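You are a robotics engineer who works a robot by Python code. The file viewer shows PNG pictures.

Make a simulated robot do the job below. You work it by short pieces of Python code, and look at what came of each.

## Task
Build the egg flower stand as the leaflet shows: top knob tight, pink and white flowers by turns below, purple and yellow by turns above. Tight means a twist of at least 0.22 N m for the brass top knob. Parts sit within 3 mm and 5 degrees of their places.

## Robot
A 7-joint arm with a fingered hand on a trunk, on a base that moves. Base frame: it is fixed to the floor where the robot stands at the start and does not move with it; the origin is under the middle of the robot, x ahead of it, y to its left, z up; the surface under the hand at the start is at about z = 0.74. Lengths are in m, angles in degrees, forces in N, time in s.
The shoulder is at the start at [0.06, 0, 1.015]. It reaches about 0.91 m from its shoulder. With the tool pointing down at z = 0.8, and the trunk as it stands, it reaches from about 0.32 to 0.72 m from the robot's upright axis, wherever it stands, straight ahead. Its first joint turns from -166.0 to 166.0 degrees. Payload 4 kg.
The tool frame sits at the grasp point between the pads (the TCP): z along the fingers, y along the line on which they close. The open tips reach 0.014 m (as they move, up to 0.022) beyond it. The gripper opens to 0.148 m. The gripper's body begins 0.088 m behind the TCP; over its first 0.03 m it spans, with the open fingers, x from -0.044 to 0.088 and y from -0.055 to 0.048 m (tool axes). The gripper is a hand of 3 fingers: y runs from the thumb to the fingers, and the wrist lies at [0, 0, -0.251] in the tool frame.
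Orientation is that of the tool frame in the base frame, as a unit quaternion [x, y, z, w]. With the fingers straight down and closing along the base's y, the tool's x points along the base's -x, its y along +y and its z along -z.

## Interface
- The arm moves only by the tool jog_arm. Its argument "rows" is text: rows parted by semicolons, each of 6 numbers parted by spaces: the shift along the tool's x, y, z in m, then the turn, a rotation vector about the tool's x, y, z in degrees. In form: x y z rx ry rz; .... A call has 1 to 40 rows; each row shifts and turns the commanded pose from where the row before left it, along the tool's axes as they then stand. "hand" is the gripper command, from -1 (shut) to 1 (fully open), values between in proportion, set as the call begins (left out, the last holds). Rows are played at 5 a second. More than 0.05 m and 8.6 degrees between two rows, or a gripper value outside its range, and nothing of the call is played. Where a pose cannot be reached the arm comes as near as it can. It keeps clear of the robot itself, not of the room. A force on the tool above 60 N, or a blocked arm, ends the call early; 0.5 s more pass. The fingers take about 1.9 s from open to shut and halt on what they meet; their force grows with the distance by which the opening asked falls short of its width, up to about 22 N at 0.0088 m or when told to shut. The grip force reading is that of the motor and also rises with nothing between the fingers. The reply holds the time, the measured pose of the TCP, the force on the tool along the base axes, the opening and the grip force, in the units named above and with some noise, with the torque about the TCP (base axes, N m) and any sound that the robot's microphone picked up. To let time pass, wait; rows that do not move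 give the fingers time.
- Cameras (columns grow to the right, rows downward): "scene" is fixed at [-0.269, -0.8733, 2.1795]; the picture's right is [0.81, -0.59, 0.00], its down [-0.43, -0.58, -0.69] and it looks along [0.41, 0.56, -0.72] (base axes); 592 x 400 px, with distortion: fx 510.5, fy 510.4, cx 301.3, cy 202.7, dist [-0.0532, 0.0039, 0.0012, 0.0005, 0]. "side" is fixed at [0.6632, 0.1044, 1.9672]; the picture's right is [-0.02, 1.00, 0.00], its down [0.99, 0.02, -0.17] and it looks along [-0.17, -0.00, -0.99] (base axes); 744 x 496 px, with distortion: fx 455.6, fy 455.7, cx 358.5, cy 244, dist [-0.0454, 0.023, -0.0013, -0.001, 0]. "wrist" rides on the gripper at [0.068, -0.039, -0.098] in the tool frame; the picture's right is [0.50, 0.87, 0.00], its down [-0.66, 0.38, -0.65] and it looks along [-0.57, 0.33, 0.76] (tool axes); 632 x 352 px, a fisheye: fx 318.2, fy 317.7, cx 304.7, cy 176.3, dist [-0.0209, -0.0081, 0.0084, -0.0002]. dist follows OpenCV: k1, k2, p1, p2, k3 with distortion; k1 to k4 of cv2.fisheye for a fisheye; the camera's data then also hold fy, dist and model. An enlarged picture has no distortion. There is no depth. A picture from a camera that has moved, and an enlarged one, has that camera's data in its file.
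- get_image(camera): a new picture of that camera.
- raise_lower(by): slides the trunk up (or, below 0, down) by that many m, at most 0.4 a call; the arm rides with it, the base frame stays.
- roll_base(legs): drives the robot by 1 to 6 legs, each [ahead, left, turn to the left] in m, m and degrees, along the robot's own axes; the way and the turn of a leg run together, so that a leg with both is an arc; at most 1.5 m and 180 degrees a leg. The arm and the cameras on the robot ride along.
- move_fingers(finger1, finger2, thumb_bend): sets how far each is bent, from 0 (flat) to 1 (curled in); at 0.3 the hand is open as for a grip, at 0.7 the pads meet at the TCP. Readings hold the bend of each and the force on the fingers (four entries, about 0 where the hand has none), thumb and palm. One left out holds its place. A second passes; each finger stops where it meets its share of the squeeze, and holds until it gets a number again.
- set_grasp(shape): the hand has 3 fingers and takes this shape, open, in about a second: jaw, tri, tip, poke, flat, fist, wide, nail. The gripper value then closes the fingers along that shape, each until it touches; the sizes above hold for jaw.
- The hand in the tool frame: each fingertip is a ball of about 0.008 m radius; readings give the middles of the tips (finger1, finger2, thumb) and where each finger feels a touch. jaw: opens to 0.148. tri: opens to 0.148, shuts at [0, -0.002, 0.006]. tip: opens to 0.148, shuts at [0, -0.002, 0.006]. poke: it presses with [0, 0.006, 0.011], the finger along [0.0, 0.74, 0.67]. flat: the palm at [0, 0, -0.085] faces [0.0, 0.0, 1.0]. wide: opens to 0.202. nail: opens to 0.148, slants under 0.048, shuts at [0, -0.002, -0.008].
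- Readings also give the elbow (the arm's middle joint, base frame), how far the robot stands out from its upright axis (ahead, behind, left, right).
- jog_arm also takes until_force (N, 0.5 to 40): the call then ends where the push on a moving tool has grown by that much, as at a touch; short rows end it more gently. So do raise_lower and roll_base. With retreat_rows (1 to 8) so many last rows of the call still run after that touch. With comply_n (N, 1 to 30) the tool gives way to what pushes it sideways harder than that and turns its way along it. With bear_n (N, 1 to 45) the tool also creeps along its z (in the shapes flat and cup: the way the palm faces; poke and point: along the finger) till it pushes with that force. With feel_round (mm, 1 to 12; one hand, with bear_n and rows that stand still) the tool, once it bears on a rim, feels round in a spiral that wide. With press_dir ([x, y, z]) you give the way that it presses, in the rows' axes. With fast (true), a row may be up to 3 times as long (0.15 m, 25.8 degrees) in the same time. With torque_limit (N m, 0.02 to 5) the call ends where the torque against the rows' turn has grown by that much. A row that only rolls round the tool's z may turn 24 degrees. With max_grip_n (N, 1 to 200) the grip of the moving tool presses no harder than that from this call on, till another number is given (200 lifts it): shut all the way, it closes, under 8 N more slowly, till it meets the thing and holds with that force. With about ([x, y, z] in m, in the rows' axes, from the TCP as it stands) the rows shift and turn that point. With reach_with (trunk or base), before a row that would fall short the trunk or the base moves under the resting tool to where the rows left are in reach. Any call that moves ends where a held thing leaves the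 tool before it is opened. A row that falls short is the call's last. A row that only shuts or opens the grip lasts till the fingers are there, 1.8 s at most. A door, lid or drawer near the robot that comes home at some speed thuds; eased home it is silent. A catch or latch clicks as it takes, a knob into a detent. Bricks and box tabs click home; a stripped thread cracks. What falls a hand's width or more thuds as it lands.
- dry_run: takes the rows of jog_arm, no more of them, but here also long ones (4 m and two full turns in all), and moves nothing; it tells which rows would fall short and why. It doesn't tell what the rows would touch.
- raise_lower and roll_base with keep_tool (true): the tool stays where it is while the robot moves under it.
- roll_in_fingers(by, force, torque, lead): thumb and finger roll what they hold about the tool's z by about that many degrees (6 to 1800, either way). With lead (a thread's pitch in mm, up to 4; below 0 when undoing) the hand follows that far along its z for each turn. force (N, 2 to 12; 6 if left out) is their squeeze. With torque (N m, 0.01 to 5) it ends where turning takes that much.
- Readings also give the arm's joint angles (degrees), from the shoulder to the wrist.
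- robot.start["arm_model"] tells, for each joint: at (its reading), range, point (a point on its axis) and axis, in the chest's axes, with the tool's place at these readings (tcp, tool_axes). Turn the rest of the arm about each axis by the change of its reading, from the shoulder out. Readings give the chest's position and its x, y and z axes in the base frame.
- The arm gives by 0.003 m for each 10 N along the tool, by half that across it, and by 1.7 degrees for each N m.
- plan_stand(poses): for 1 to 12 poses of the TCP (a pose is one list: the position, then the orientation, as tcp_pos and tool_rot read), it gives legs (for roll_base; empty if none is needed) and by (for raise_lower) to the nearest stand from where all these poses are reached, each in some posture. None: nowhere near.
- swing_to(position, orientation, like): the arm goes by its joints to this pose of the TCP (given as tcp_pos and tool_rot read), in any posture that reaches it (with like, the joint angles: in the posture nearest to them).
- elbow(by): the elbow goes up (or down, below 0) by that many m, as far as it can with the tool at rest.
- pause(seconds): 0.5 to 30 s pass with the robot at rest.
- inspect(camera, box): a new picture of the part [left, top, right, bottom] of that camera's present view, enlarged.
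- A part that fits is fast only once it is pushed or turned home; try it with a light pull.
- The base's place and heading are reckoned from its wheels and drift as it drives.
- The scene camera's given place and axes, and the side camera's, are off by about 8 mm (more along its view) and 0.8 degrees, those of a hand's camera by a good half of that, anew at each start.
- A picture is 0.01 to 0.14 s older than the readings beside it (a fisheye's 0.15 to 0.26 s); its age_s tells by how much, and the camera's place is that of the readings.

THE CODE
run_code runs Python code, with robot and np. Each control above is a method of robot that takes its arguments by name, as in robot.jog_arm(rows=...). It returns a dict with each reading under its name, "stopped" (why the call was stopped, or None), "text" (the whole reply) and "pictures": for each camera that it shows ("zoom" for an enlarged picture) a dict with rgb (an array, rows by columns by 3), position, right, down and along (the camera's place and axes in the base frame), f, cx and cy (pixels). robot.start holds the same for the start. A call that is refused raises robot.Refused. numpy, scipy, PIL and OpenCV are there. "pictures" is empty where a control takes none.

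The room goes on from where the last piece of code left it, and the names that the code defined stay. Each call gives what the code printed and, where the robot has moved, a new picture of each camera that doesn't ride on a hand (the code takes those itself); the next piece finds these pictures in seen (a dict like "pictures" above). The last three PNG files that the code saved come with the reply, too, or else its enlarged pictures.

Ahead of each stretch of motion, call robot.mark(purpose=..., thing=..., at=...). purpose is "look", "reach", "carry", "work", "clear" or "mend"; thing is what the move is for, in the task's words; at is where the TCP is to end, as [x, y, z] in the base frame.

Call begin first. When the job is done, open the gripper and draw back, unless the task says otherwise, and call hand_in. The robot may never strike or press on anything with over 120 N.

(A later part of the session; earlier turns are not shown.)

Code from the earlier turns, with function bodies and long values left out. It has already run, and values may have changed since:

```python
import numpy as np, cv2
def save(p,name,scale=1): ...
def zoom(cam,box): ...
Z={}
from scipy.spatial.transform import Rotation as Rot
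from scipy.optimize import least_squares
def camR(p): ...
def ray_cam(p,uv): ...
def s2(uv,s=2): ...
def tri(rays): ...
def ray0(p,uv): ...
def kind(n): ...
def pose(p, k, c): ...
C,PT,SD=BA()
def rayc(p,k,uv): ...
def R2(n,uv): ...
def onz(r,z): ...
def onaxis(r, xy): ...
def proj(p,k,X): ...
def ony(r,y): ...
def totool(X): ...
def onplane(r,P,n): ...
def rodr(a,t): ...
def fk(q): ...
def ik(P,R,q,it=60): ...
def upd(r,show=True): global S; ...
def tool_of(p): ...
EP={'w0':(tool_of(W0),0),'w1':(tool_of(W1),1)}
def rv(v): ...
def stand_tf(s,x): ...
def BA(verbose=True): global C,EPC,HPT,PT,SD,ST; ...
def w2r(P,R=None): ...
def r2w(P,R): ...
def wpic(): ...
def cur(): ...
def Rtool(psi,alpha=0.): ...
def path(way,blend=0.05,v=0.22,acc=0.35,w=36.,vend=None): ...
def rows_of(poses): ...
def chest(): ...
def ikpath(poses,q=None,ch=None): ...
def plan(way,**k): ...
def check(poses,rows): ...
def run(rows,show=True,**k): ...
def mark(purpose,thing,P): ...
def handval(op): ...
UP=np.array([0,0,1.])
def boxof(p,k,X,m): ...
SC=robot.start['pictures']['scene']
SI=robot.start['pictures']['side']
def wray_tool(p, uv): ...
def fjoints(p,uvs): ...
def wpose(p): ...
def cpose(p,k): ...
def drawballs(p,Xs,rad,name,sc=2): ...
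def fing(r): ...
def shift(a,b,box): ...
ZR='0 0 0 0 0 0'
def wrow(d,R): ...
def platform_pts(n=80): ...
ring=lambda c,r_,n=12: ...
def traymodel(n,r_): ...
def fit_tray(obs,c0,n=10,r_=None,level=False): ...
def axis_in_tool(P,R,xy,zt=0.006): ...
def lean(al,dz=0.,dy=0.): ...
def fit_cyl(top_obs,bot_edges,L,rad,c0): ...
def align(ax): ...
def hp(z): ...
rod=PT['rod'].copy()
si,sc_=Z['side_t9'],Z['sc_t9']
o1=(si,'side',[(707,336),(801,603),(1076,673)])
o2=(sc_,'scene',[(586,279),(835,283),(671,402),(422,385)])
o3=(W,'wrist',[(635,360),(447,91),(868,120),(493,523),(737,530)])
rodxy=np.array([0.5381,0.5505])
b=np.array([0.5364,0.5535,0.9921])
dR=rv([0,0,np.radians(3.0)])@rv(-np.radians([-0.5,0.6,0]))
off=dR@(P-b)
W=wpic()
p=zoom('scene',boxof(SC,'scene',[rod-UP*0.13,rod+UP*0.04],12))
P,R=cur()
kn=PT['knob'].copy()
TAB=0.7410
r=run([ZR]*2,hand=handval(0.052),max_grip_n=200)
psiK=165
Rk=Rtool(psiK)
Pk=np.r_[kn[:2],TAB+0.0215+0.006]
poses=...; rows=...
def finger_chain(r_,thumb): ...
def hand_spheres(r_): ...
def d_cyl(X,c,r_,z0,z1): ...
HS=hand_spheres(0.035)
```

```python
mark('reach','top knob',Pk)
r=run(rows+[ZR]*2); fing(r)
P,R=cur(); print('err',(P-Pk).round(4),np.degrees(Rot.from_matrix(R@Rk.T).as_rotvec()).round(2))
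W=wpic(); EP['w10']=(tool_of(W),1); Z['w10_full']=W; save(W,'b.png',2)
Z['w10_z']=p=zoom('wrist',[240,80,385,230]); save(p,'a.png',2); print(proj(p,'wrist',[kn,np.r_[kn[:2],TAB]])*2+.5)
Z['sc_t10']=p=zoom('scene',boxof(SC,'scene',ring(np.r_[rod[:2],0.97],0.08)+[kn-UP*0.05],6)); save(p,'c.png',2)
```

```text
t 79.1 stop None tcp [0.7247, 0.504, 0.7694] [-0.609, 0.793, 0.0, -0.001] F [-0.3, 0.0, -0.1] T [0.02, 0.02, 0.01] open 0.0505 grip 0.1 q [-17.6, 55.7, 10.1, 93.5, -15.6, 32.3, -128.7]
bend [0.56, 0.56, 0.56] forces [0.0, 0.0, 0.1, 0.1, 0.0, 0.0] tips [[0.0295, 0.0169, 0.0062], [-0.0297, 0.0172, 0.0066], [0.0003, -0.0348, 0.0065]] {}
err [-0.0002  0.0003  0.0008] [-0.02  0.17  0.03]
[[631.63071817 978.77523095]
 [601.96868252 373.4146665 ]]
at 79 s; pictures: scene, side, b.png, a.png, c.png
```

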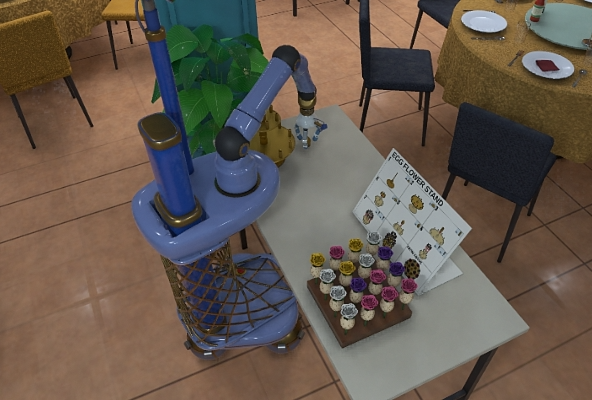

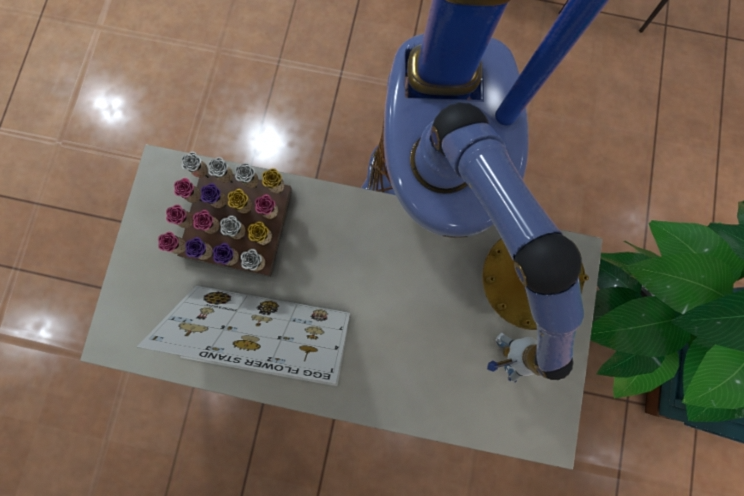

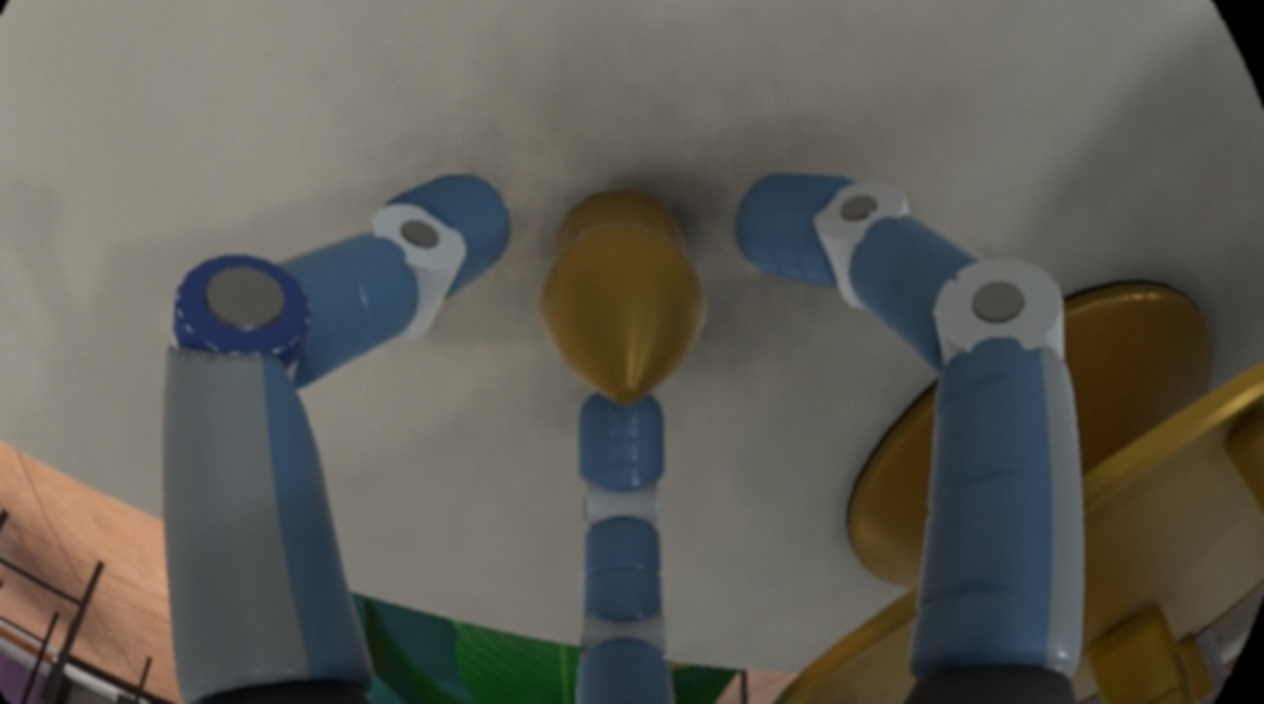

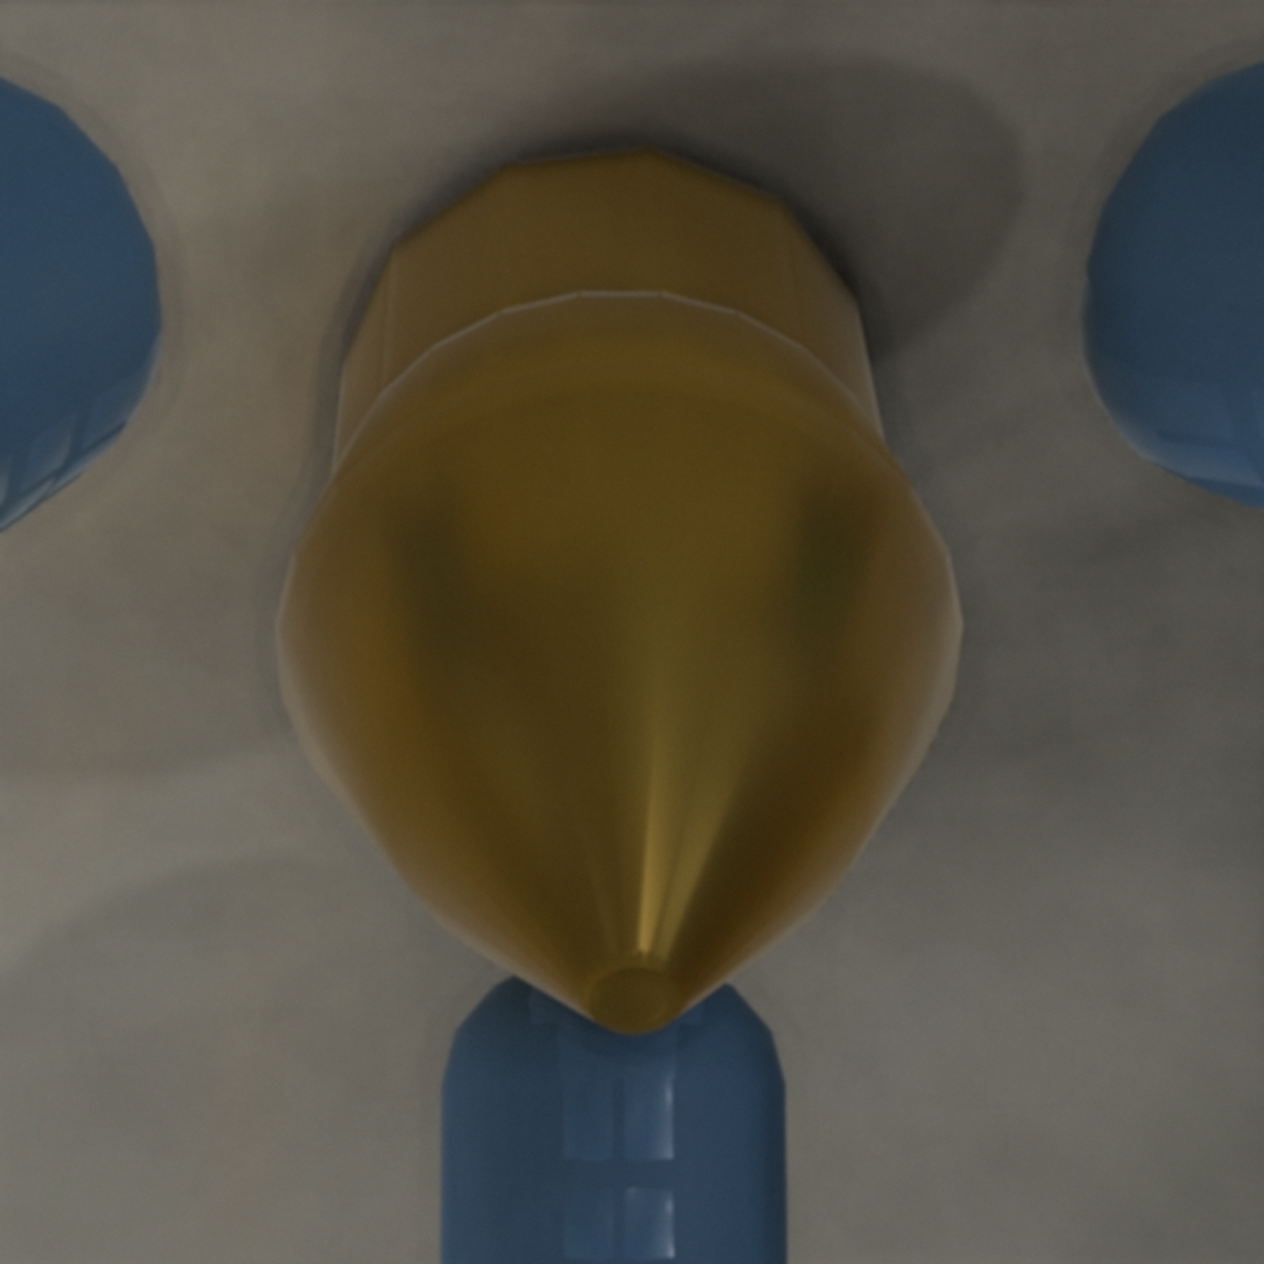

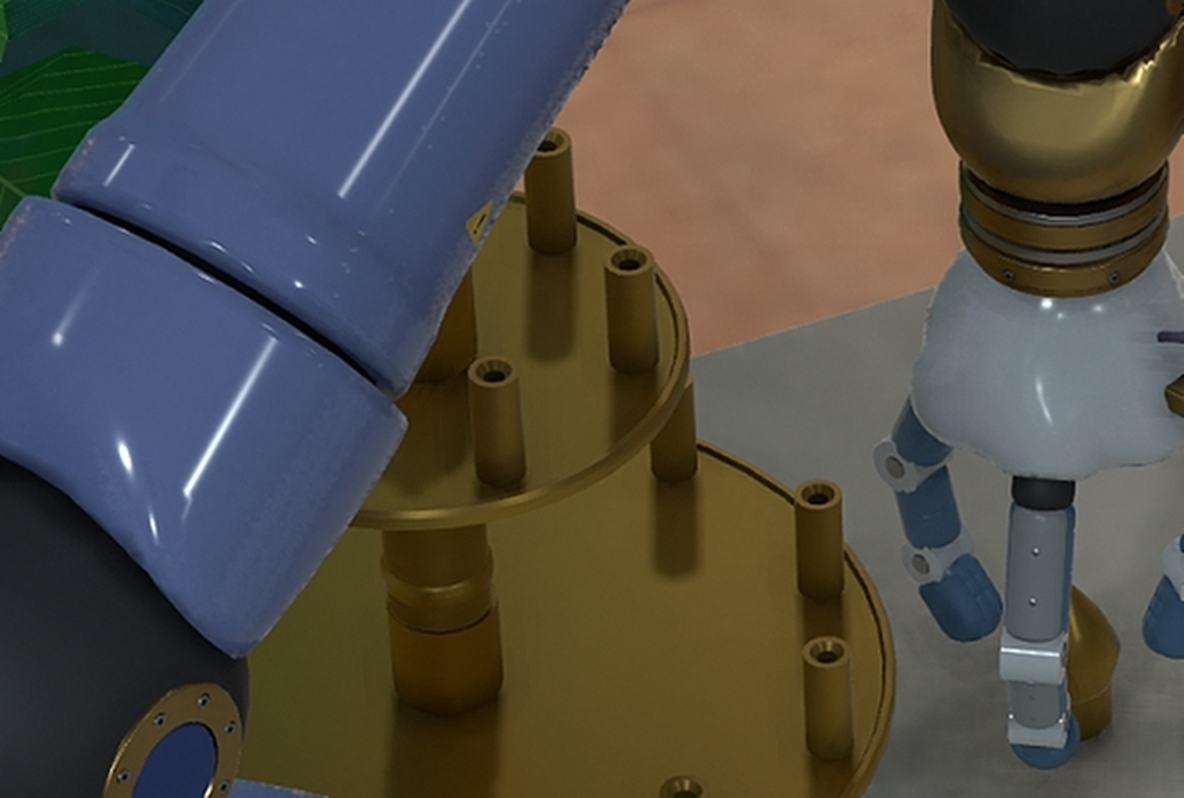

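```python
print(onaxis(rayc(p:=Z['w10_z'],'wrist',s2((635,1000))),kn))
kb=[onz(rayc(p,'wrist',s2(uv)),TAB) for uv in [(393,250),(505,165),(650,150),(780,200),(858,305)]]
s=least_squares(lambda x:[np.linalg.norm(k[:2]-x[:2])-x[2] for k in kb],[*kn[:2],0.0145]); print(s.x, kn)
kxy=(s.x[:2]+kn[:2])/2
d=np.r_[kxy,TAB+0.019+0.006]-P; print(d)
mark('reach','top knob',P+d)
r=run([wrow(d,R)]+[ZR]*7,hand=-1,max_grip_n=12); fing(r)
P,R=cur(); kno=R.T@(np.r_[kxy,TAB]-P); print(kno)
p=zoom('wrist',[240,80,385,230]); save(p,'a.png',2)
```

```text
(np.float64(0.7922), np.float64(-0.0001))
[0.72763498 0.50790954 0.01504536] [0.72824332 0.50704895 0.7909176 ]
[-0.00010575  0.00012654 -0.00333786]
t 80.8 stop None tcp [0.7235, 0.5047, 0.7648] [-0.609, 0.793, 0.0, -0.001] F [0.4, 0.5, -0.7] T [0.01, 0.01, 0.0] open 0.0245 grip 8.4 q [-17.7, 56.1, 9.9, 93.6, -15.7, 31.9, -128.6]
bend [0.63, 0.63, 0.63] forces [7.7, 7.7, 0.0, 0.0, 8.8, 0.0] tips [[0.0174, 0.0103, 0.0062], [-0.0181, 0.0113, 0.0057], [0.0007, -0.0212, 0.0057]] {'touch': [[0.0137, 0.0076, 0.0053], [-0.0125, 0.0084, 0.0048], [0.0, -0.0157, 0.0051]]}
[-0.0017035  -0.0009012   0.02399259]
at 81 s; pictures: scene, side, a.png
```

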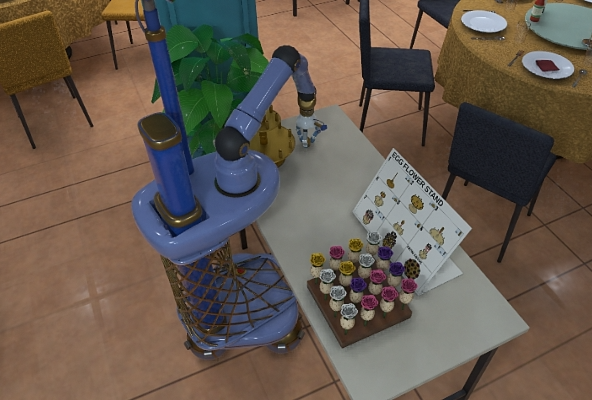

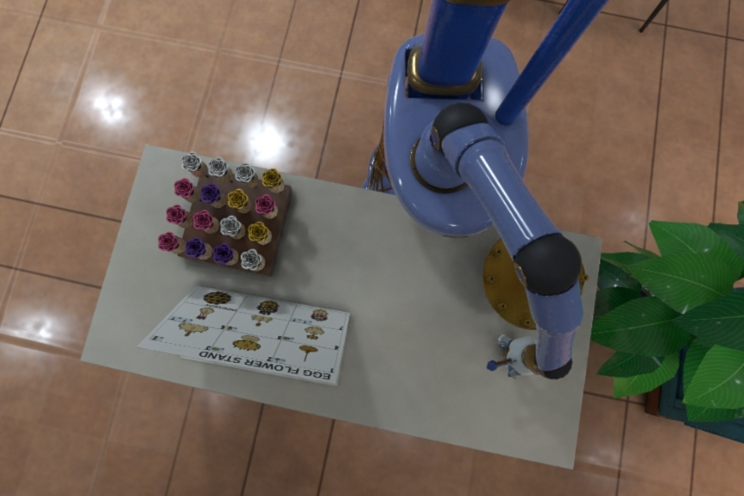

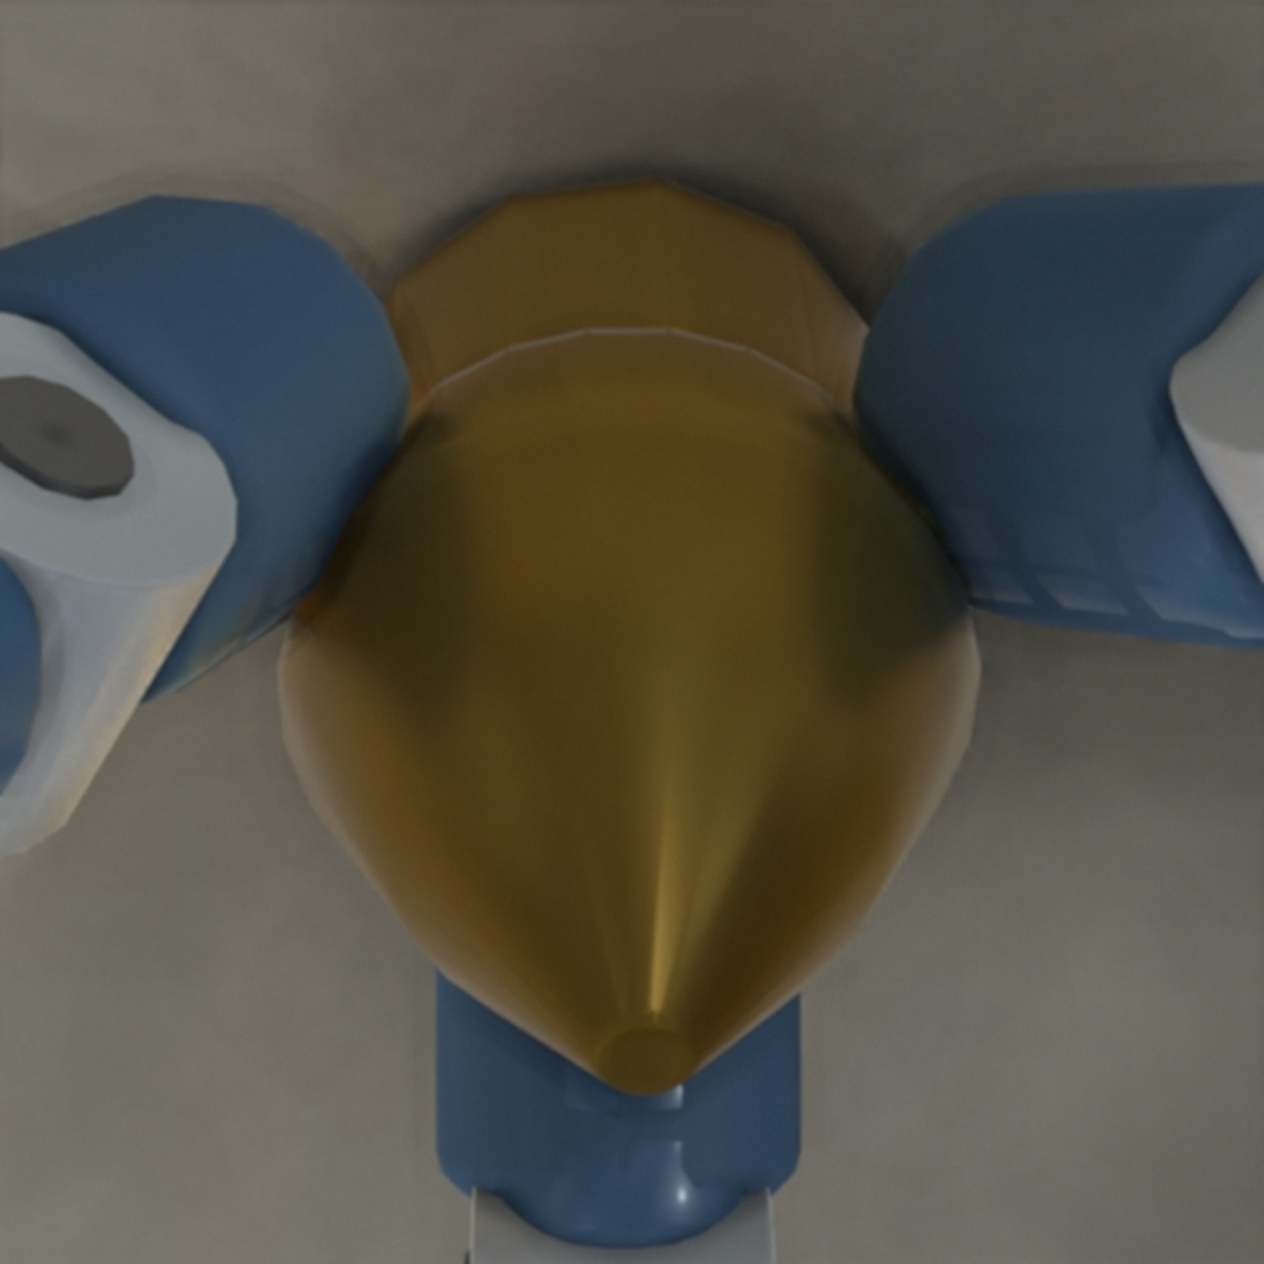

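```python
P,R=cur(); kno=np.array([0,0,kno[2]])
Rp=Rtool(190); Pp=np.r_[rodxy,rod[2]+0.008]-Rp@kno
poses,rows=plan([(np.r_[P[:2]+[0.004,0],1.045],Rtool(172)),(Pp+UP*0.028,Rp),(Pp,Rp)],blend=[0.1,0.02],v=0.22,acc=0.3)
HS=hand_spheres(0.023)
print([round(min((d_cyl(P_+HS[:,:3]@R_.T,rod,0.129,0.816,0.855)-HS[:,3]).min(),(d_cyl(P_+HS[:,:3]@R_.T,rod,0.075,0.935,0.975)-HS[:,3]).min(),d_cyl(P_+R_@kno,rod,0.075,0.935,0.975)),3) for P_,R_ in poses])
check(poses,rows)
mark('carry','top knob',Pp)
r=run(rows+[ZR]*2); fing(r); print(r.get('mean force'))
P,R=cur(); print('err',(P-Pp).round(4),np.degrees(Rot.from_matrix(R@Rp.T).as_rotvec()).round(2))
W=wpic(); Z['w11_full']=W; save(W,'c.png',2); EP['w11']=(tool_of(W),1)
Z['w11_z']=p=zoom('wrist',[240,70,385,230]); save(p,'a.png',2)
Z['sc_t11']=p=zoom('scene',boxof(SC,'scene',ring(np.r_[rod[:2],0.97],0.08)+[rod+UP*0.07],6)); save(p,'b.png',2)
Z['side_t11']=zoom('side',boxof(SI,'side',ring(np.r_[rod[:2],0.975],0.08),3))
```

```text
Traceback (most recent call last):
  File "code57", line 6, in <module>
    print([round(min((d_cyl(P_+HS[:,:3]@R_.T,rod,0.129,0.816,0.855)-HS[:,3]).min(),(d_cyl(P_+HS[:,:3]@R_.T,rod,0.075,0.935,0.975)-HS[:,3]).min(),d_cyl(P_+R_@kno,rod,0.075,0.935,0.975)),3) for P_,R_ in poses])
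           ~~~~~^^^^^^^^^^^^^^^^^^^^^^^^^^^^^^^^^^^^^^^^^^^^^^^^^^^^^^^^^^^^^^^^^^^^^^^^^^^^^^^^^^^^^^^^^^^^^^^^^^^^^^^^^^^^^^^^^^^^^^^^^^^^^^^^^^^^^^^^^^^^^^^^^^^^^^^^^^^^^^^^^^^^^^^^^^^
TypeError: type numpy.ndarray doesn't define __round__ method
at 81 s; pictures: none, as the robot has not moved
```

```python
cl=[round(float(min((d_cyl(P_+HS[:,:3]@R_.T,rod,0.129,0.816,0.855)-HS[:,3]).min(),(d_cyl(P_+HS[:,:3]@R_.T,rod,0.075,0.935,0.975)-HS[:,3]).min(),d_cyl(P_+R_@kno,rod,0.075,0.935,0.975))),3) for P_,R_ in poses]; print(cl)
check(poses,rows); assert min(cl)>0.01
mark('carry','top knob',Pp)
r=run(rows+[ZR]*2); fing(r); print(r.get('mean force'))
P,R=cur(); print('err',(P-Pp).round(4),np.degrees(Rot.from_matrix(R@Rp.T).as_rotvec()).round(2))
W=wpic(); Z['w11_full']=W; save(W,'c.png',2); EP['w11']=(tool_of(W),1)
Z['w11_z']=p=zoom('wrist',[240,70,385,230]); save(p,'a.png',2)
Z['sc_t11']=p=zoom('scene',boxof(SC,'scene',ring(np.r_[rod[:2],0.97],0.08)+[rod+UP*0.07],6)); save(p,'b.png',2)
Z['side_t11']=zoom('side',boxof(SI,'side',ring(np.r_[rod[:2],0.975],0.08),3))
```

```text
[0.02, 0.023, 0.033, 0.034, 0.042, 0.061, 0.088, 0.09, 0.085, 0.071, 0.053, 0.043, 0.042, 0.041, 0.03, 0.018, 0.013]
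16 rows; ik err 0.0001 end q [ -15.   10.   32.  121.   -7.   51. -139.] margin [149.  60. 101.  26. 127.  52.  31.]
every row is in reach
fingertips at the last pose, as now bent (base frame): [[0.528, 0.528, 1.005], [0.522, 0.564, 1.005], [0.556, 0.552, 1.005]]
t 84.5 stop None tcp [0.5358, 0.549, 1.0119] [0.765, -0.644, 0.0, 0.0] F [1.0, 0.3, -2.4] T [0.01, 0.04, 0.01] open 0.025 grip 12.5 q [-16.9, 10.6, 29.8, 120.3, -6.7, 50.7, -139.6]
bend [0.63, 0.64, 0.63] forces [10.3, 10.8, 0.0, 0.0, 11.9, 0.2] tips [[0.0185, 0.0101, 0.0063], [-0.0172, 0.0098, 0.0059], [0.0007, -0.0212, 0.0057]] {'touch': [[0.0147, 0.0081, 0.0044], [-0.0124, 0.0077, 0.0045], [0.0001, -0.0159, 0.0052]]}
[-0.18, 0.04, -2.27]
err [ 0.0012  0.0015 -0.0001] [ 0.08  0.04 -0.2 ]
at 85 s; pictures: scene, side, c.png, a.png, b.png
```

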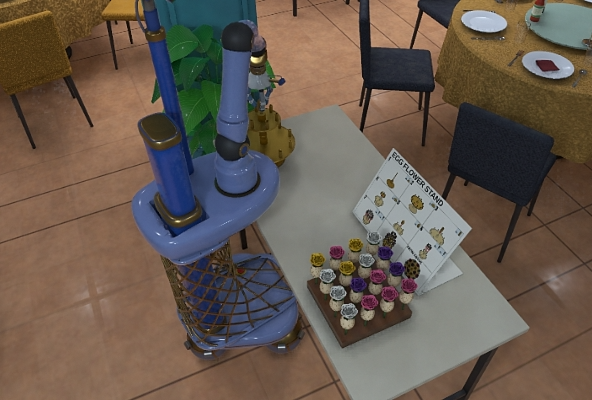

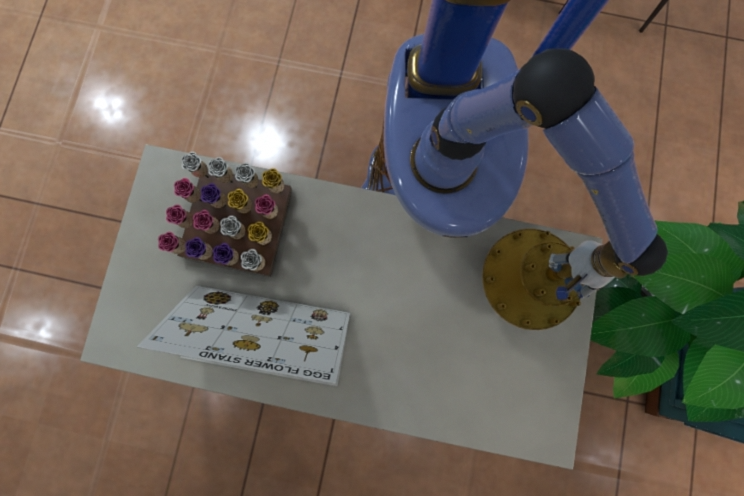

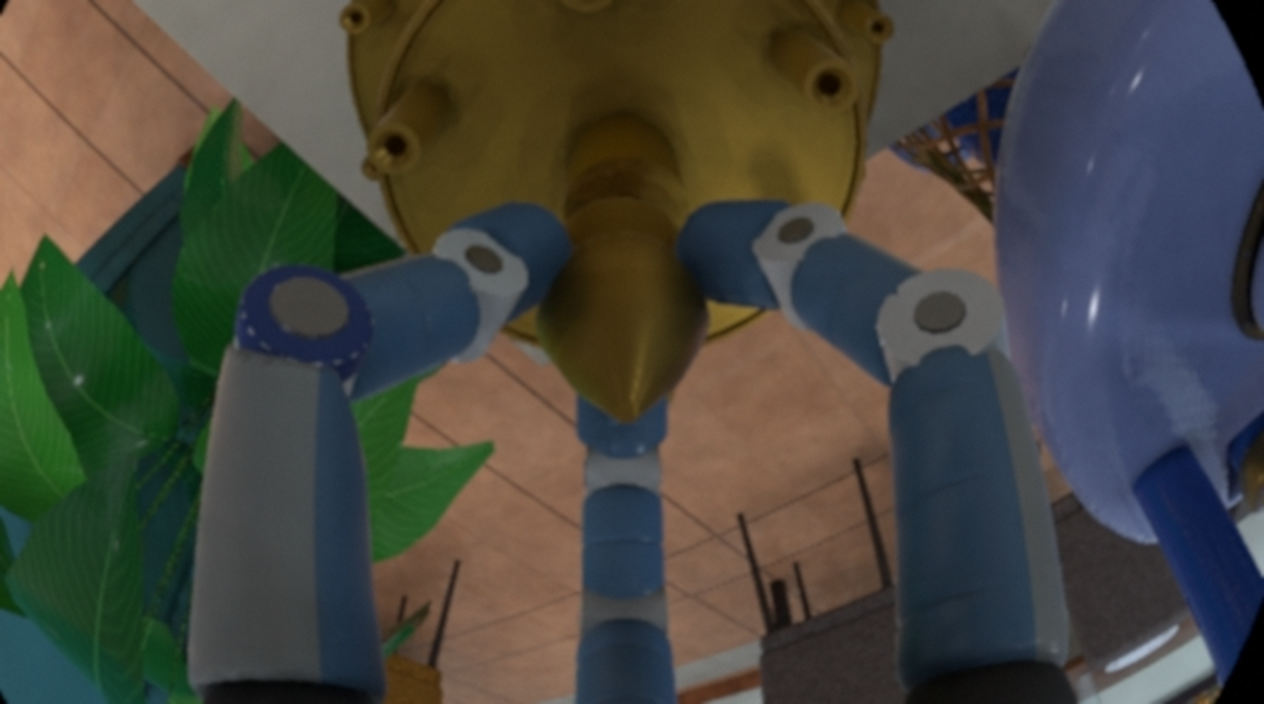

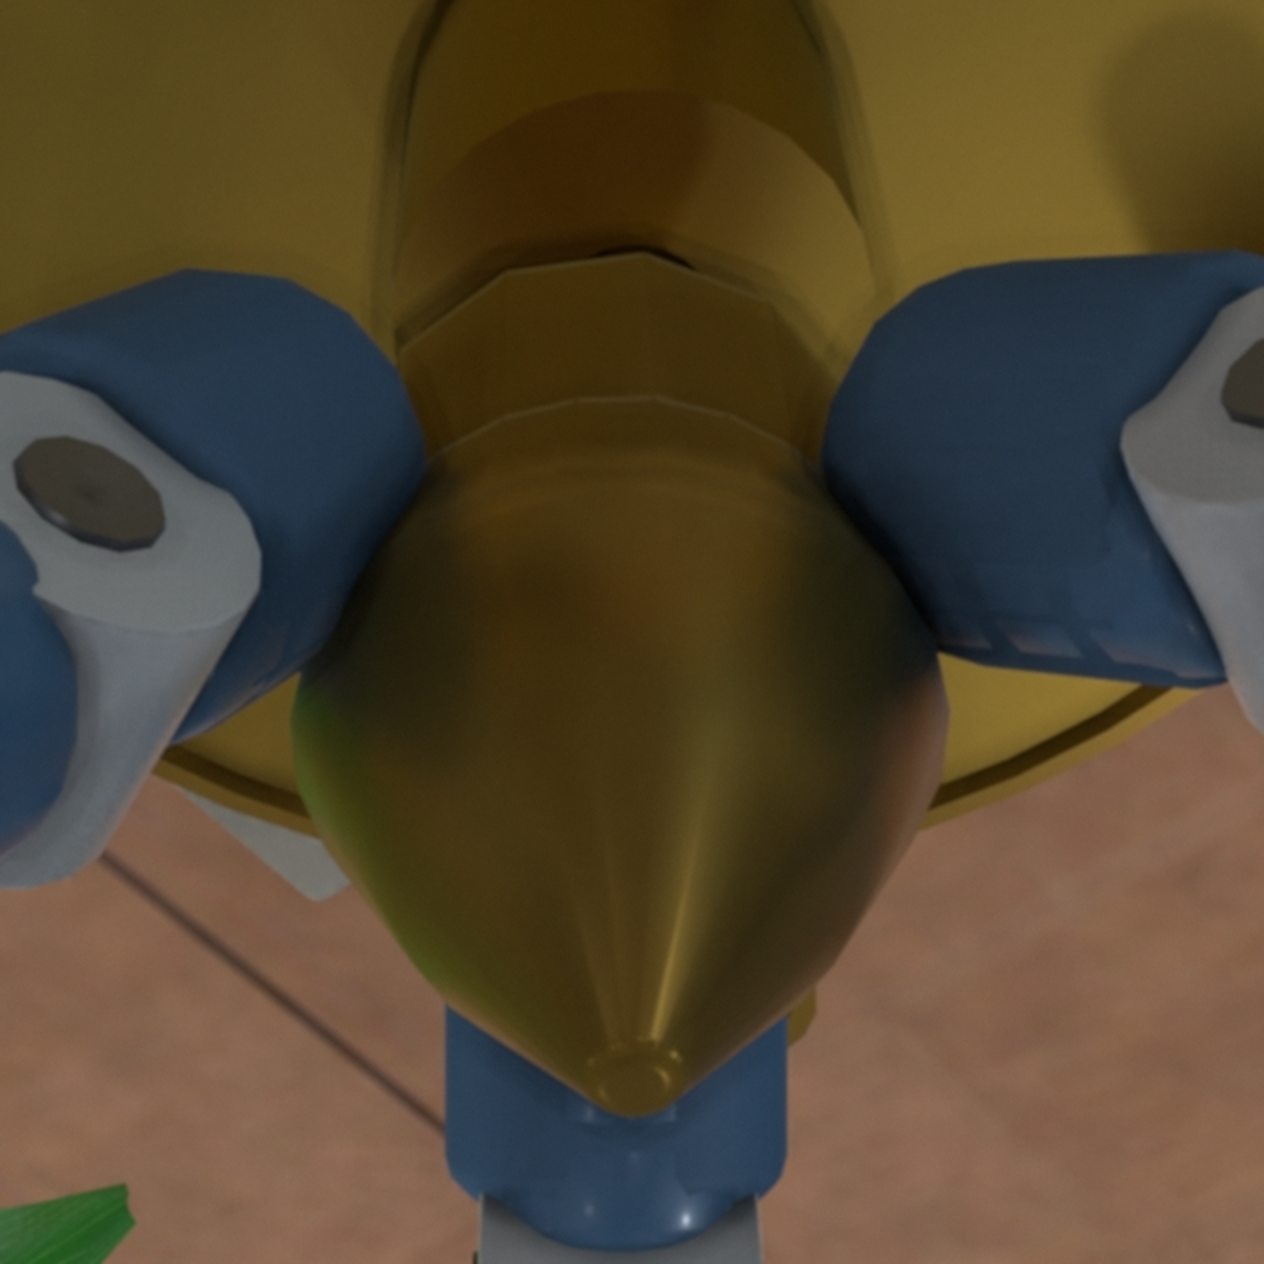

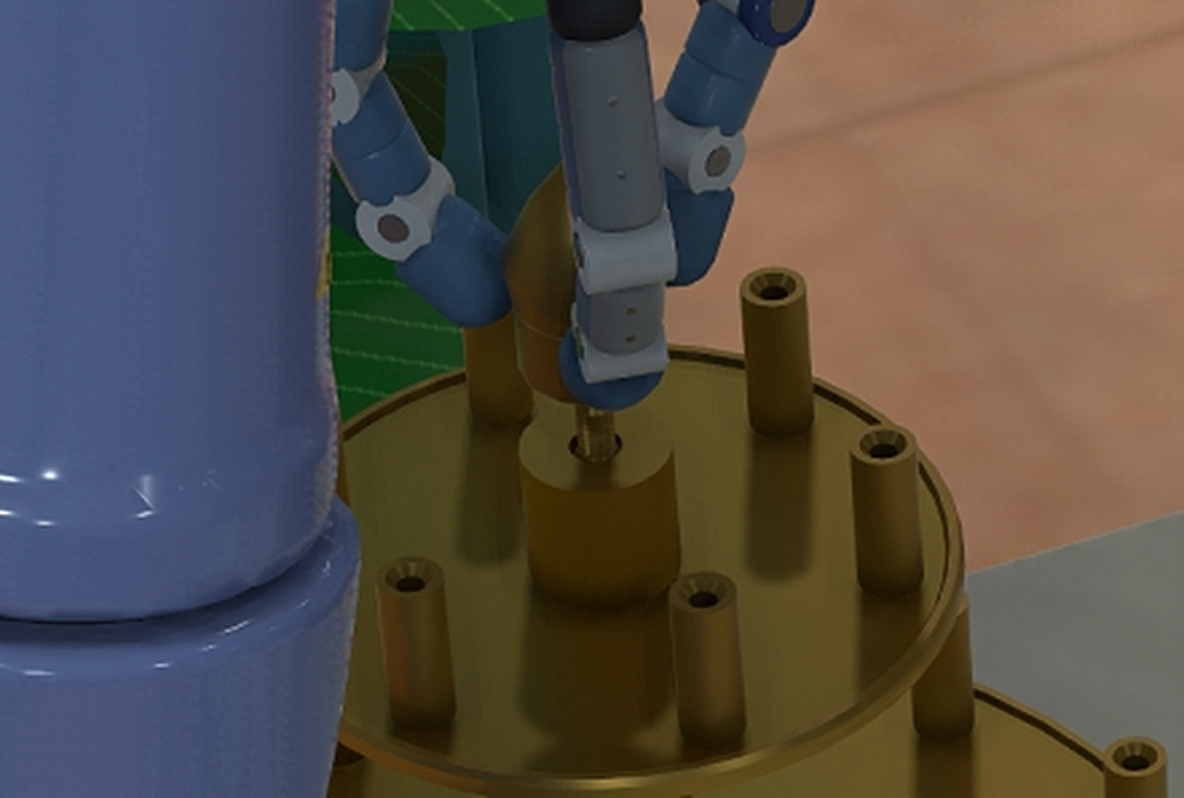

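```python
w=Z['w11_z']; P,R=cur()
def fit_knob(w,verts,tip,c0):
    def f(x):
        Rk_=rv([x[3],x[4],0])@rv([0,0,x[5]]); a=-np.radians(30)*np.arange(len(verts))*SG
        X=x[:3]+np.r_[np.c_[0.015*np.cos(a),0.015*np.sin(a),0*a],[[0,0,0.0512]]]@Rk_.T
        return np.r_[((proj(w,'wrist',X)*2+.5)-np.array(list(verts)+[tip])).ravel()]
    best=None
    for SG in (1,-1):
        for y in range(0,360,45):
            s=least_squares(f,np.r_[c0,0,0,np.radians(y)],x_scale=1e-3)
            if (best is None or s.cost<best.cost) and np.abs(s.x[3:5]).max()<0.3: best=s
    print('knob bottom',best.x[:3].round(4),'tilt',np.degrees(best.x[3:5]).round(2),best.fun.round(1)); return best.x
xk=fit_knob(w,[(403,347),(505,270),(641,253),(773,302)],(634,1085),P+R@kno); print('in tool',(R.T@(xk[:3]-P)).round(4))
c0=np.r_[rod[:2],0.969]
cU,RU=fit_tray([(W,'wrist',[(397,149),(828,85)])],c0,n=6,level=True)
cU2,RU2=fit_tray([(Z['sc_t11'],'scene',[(596,446),(773,286),(883,443),(703,594),(409,577)])],c0,n=6,level=True)
cU3,RU3=fit_tray([(W,'wrist',[(397,149),(828,85)]),(Z['sc_t11'],'scene',[(596,446),(773,286),(883,443),(703,594),(409,577)])],c0,n=6,level=True)
hb=[onz(rayc(w,'wrist',s2(uv)),0.9692) for uv in [(440,190),(530,112),(640,90),(730,108),(830,180),(868,260)]]
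s=least_squares(lambda x:[np.linalg.norm(k[:2]-x[:2])-0.016 for k in hb],c0[:2]); print('hub by rim',s.x,s.fun)
```

```text
knob bottom [0.5397 0.5517 0.99  ] tilt [1.78 1.61] [-2.1  1.2  1.8  0.4  3.4 -0.5 -2.9 -1.1 -0.2  0. ]
in tool [ 0.0004 -0.0003  0.022 ]
hub top [0.5377 0.5507 0.9668] tilt [0. 0.] yaw 19.1 rms 0.0 bottom [0.5377 0.5507 0.9328]
hub top [0.5365 0.5479 0.9713] tilt [ 0. -0.] yaw 18.8 rms 0.59 bottom [0.5365 0.5479 0.9373]
hub top [0.5382 0.5507 0.9687] tilt [ 0. -0.] yaw 18.8 rms 1.32 bottom [0.5382 0.5507 0.9347]
hub by rim [0.53774974 0.5505799 ] [-2.59148297e-04  1.62428726e-04  8.88752708e-05 -2.44200015e-05
 -4.46551705e-05 -9.99840417e-05]
at 85 s; pictures: none, as the robot has not moved
```

```python
verts=[(403,347),(505,270),(641,253),(773,302)]; tip=(634,1085)
zb=P[2]-0.0237
vb=np.array([onz(rayc(w,'wrist',s2(uv)),zb) for uv in verts]); s=least_squares(lambda x:np.linalg.norm(vb[:,:2]-x,axis=1)-0.015,P[:2]); kb=np.r_[s.x,zb]
kt=onz(rayc(w,'wrist',s2(tip)),zb+0.0512); ax=(kt-kb)/np.linalg.norm(kt-kb)
print(kb.round(4),kt.round(4),np.degrees(ax[:2]).round(2),s.fun.round(4),'in tool',(R.T@(kb-P)).round(4),(R.T@(kt-P)).round(4))
```

```text
[0.5393 0.5521 0.9883] [0.54   0.5514 1.0395] [ 0.72 -0.77] [-0.      0.0001 -0.0001  0.    ] in tool [-0.0001  0.      0.0237] [ 0.0006 -0.0005 -0.0275]
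at 85 s; pictures: none, as the robot has not moved
```

```python
rodxy=np.array([0.5378,0.5506]); Rn=Rtool(190); off=np.array([0,0,0.0237])
poses,rows=plan([hp(rod[2]+0.004),hp(rod[2]-0.008)],blend=0.001,v=0.008,w=4)
mark('work','top knob',hp(rod[2]-0.003)[0])
r=run(rows+[ZR],until_force=3.5); fing(r)
P,R=cur(); print('bottom rel rod top',(P-off-np.r_[rodxy,rod[2]]).round(4))
p=zoom('wrist',[240,70,385,230]); save(p,'a.png',2)
```

```text
t 87.1 stop None tcp [0.5338, 0.5466, 0.9982] [0.768, -0.641, 0.0, 0.0] F [0.1, -1.2, -0.3] T [-0.03, -0.03, 0.0] open 0.025 grip 11.8 q [-17.2, 11.9, 29.6, 121.9, -7.8, 48.0, -139.1]
bend [0.63, 0.64, 0.63] forces [10.8, 10.6, 0.1, 0.1, 12.3, 0.0] tips [[0.0185, 0.0101, 0.0063], [-0.0172, 0.0098, 0.0059], [0.0007, -0.0212, 0.0057]] {'touch': [[0.0138, 0.0073, 0.0056], [-0.0128, 0.0071, 0.0049], [0.0, -0.0164, 0.004]]}
bottom rel rod top [ 0.0008 -0.0004 -0.0063]
at 87 s; pictures: scene, side, a.png
```

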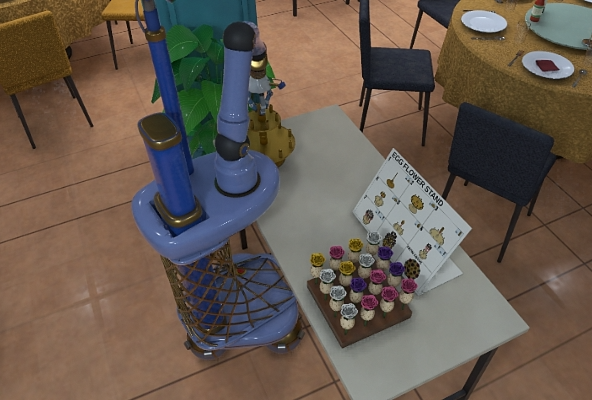

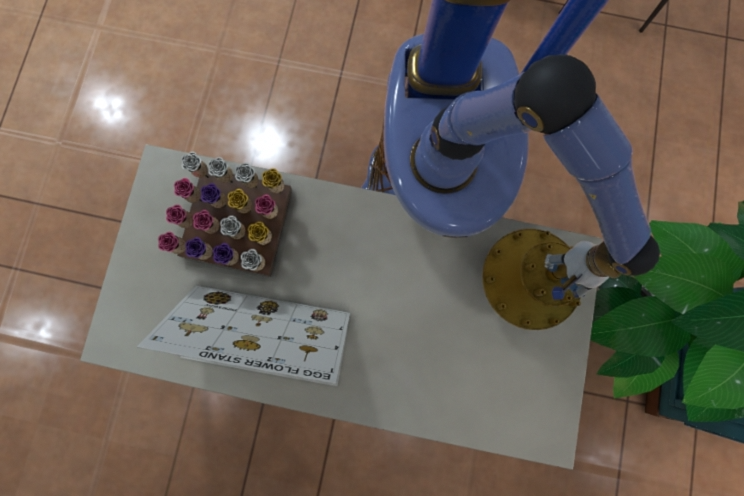

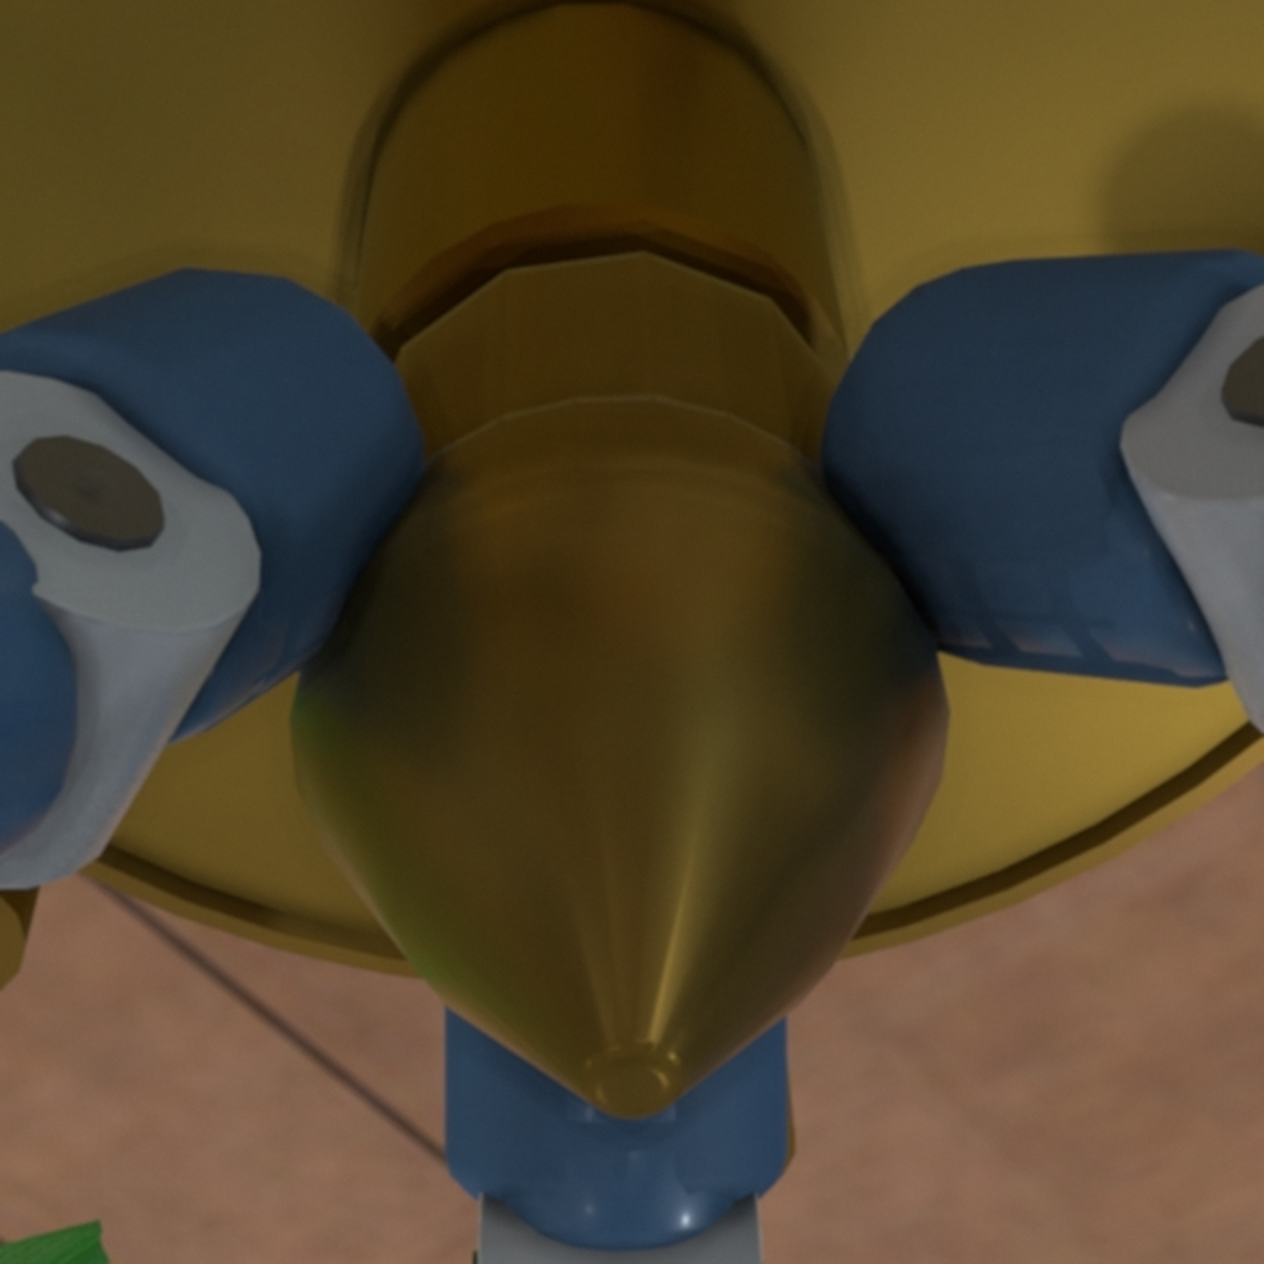

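```python
def roll_rows(total,step=23.):
    ramp=[8,16]; n=int(np.ceil((abs(total)-2*sum(ramp))/step)); mid=(abs(total)-2*sum(ramp))/n
    return [np.sign(total)*a for a in ramp+[mid]*n+ramp[::-1]]
P0,R=cur()
mark('work','top knob',P0-UP*0.001)
r=run(['0 0 0 0 0 %.3f'%a for a in roll_rows(298)],bear_n=2.5,torque_limit=0.25); fing(r); print(r['text'][-250:])
P,R=cur(); print('bottom rel rod top',(P-off-np.r_[rodxy,rod[2]]).round(4))
p=zoom('wrist',[240,70,385,230]); save(p,'a.png',2)
```

```text
t 90.6 stop None tcp [0.5344, 0.5467, 0.9947] [0.988, -0.156, 0.001, 0.0] F [0.8, -1.1, 0.7] T [-0.04, -0.01, 0.01] open 0.0251 grip 12.2 q [-49.5, 10.6, -5.9, 122.1, 1.4, 47.3, 150.5]
bend [0.63, 0.64, 0.63] forces [11.0, 11.0, 0.0, 0.0, 12.8, 0.0] tips [[0.0195, 0.0099, 0.0057], [-0.0162, 0.0102, 0.0043], [0.0007, -0.0212, 0.0057]] {'touch': [[0.0141, 0.0075, 0.0051], [-0.0128, 0.008, 0.0041], [0.0001, -0.0162, 0.0046]]}
travel left (down, up): [-0.549, 0.041]
robot x, y, heading: [0.2171, 0.2992, -0.4]
stands out: [0.424, 0.343, 0.329, 0.307]
chest position: [0.2143, 0.2967, 1.1137]
chest axes: [[1.0, -0.0032, -0.0001], [0.0032, 1.0, -0.0001], [0.0001, 0.0001, 1.0]]
bottom rel rod top [ 0.0018 -0.0012 -0.0091]
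at 91 s; pictures: scene, side, a.png
```

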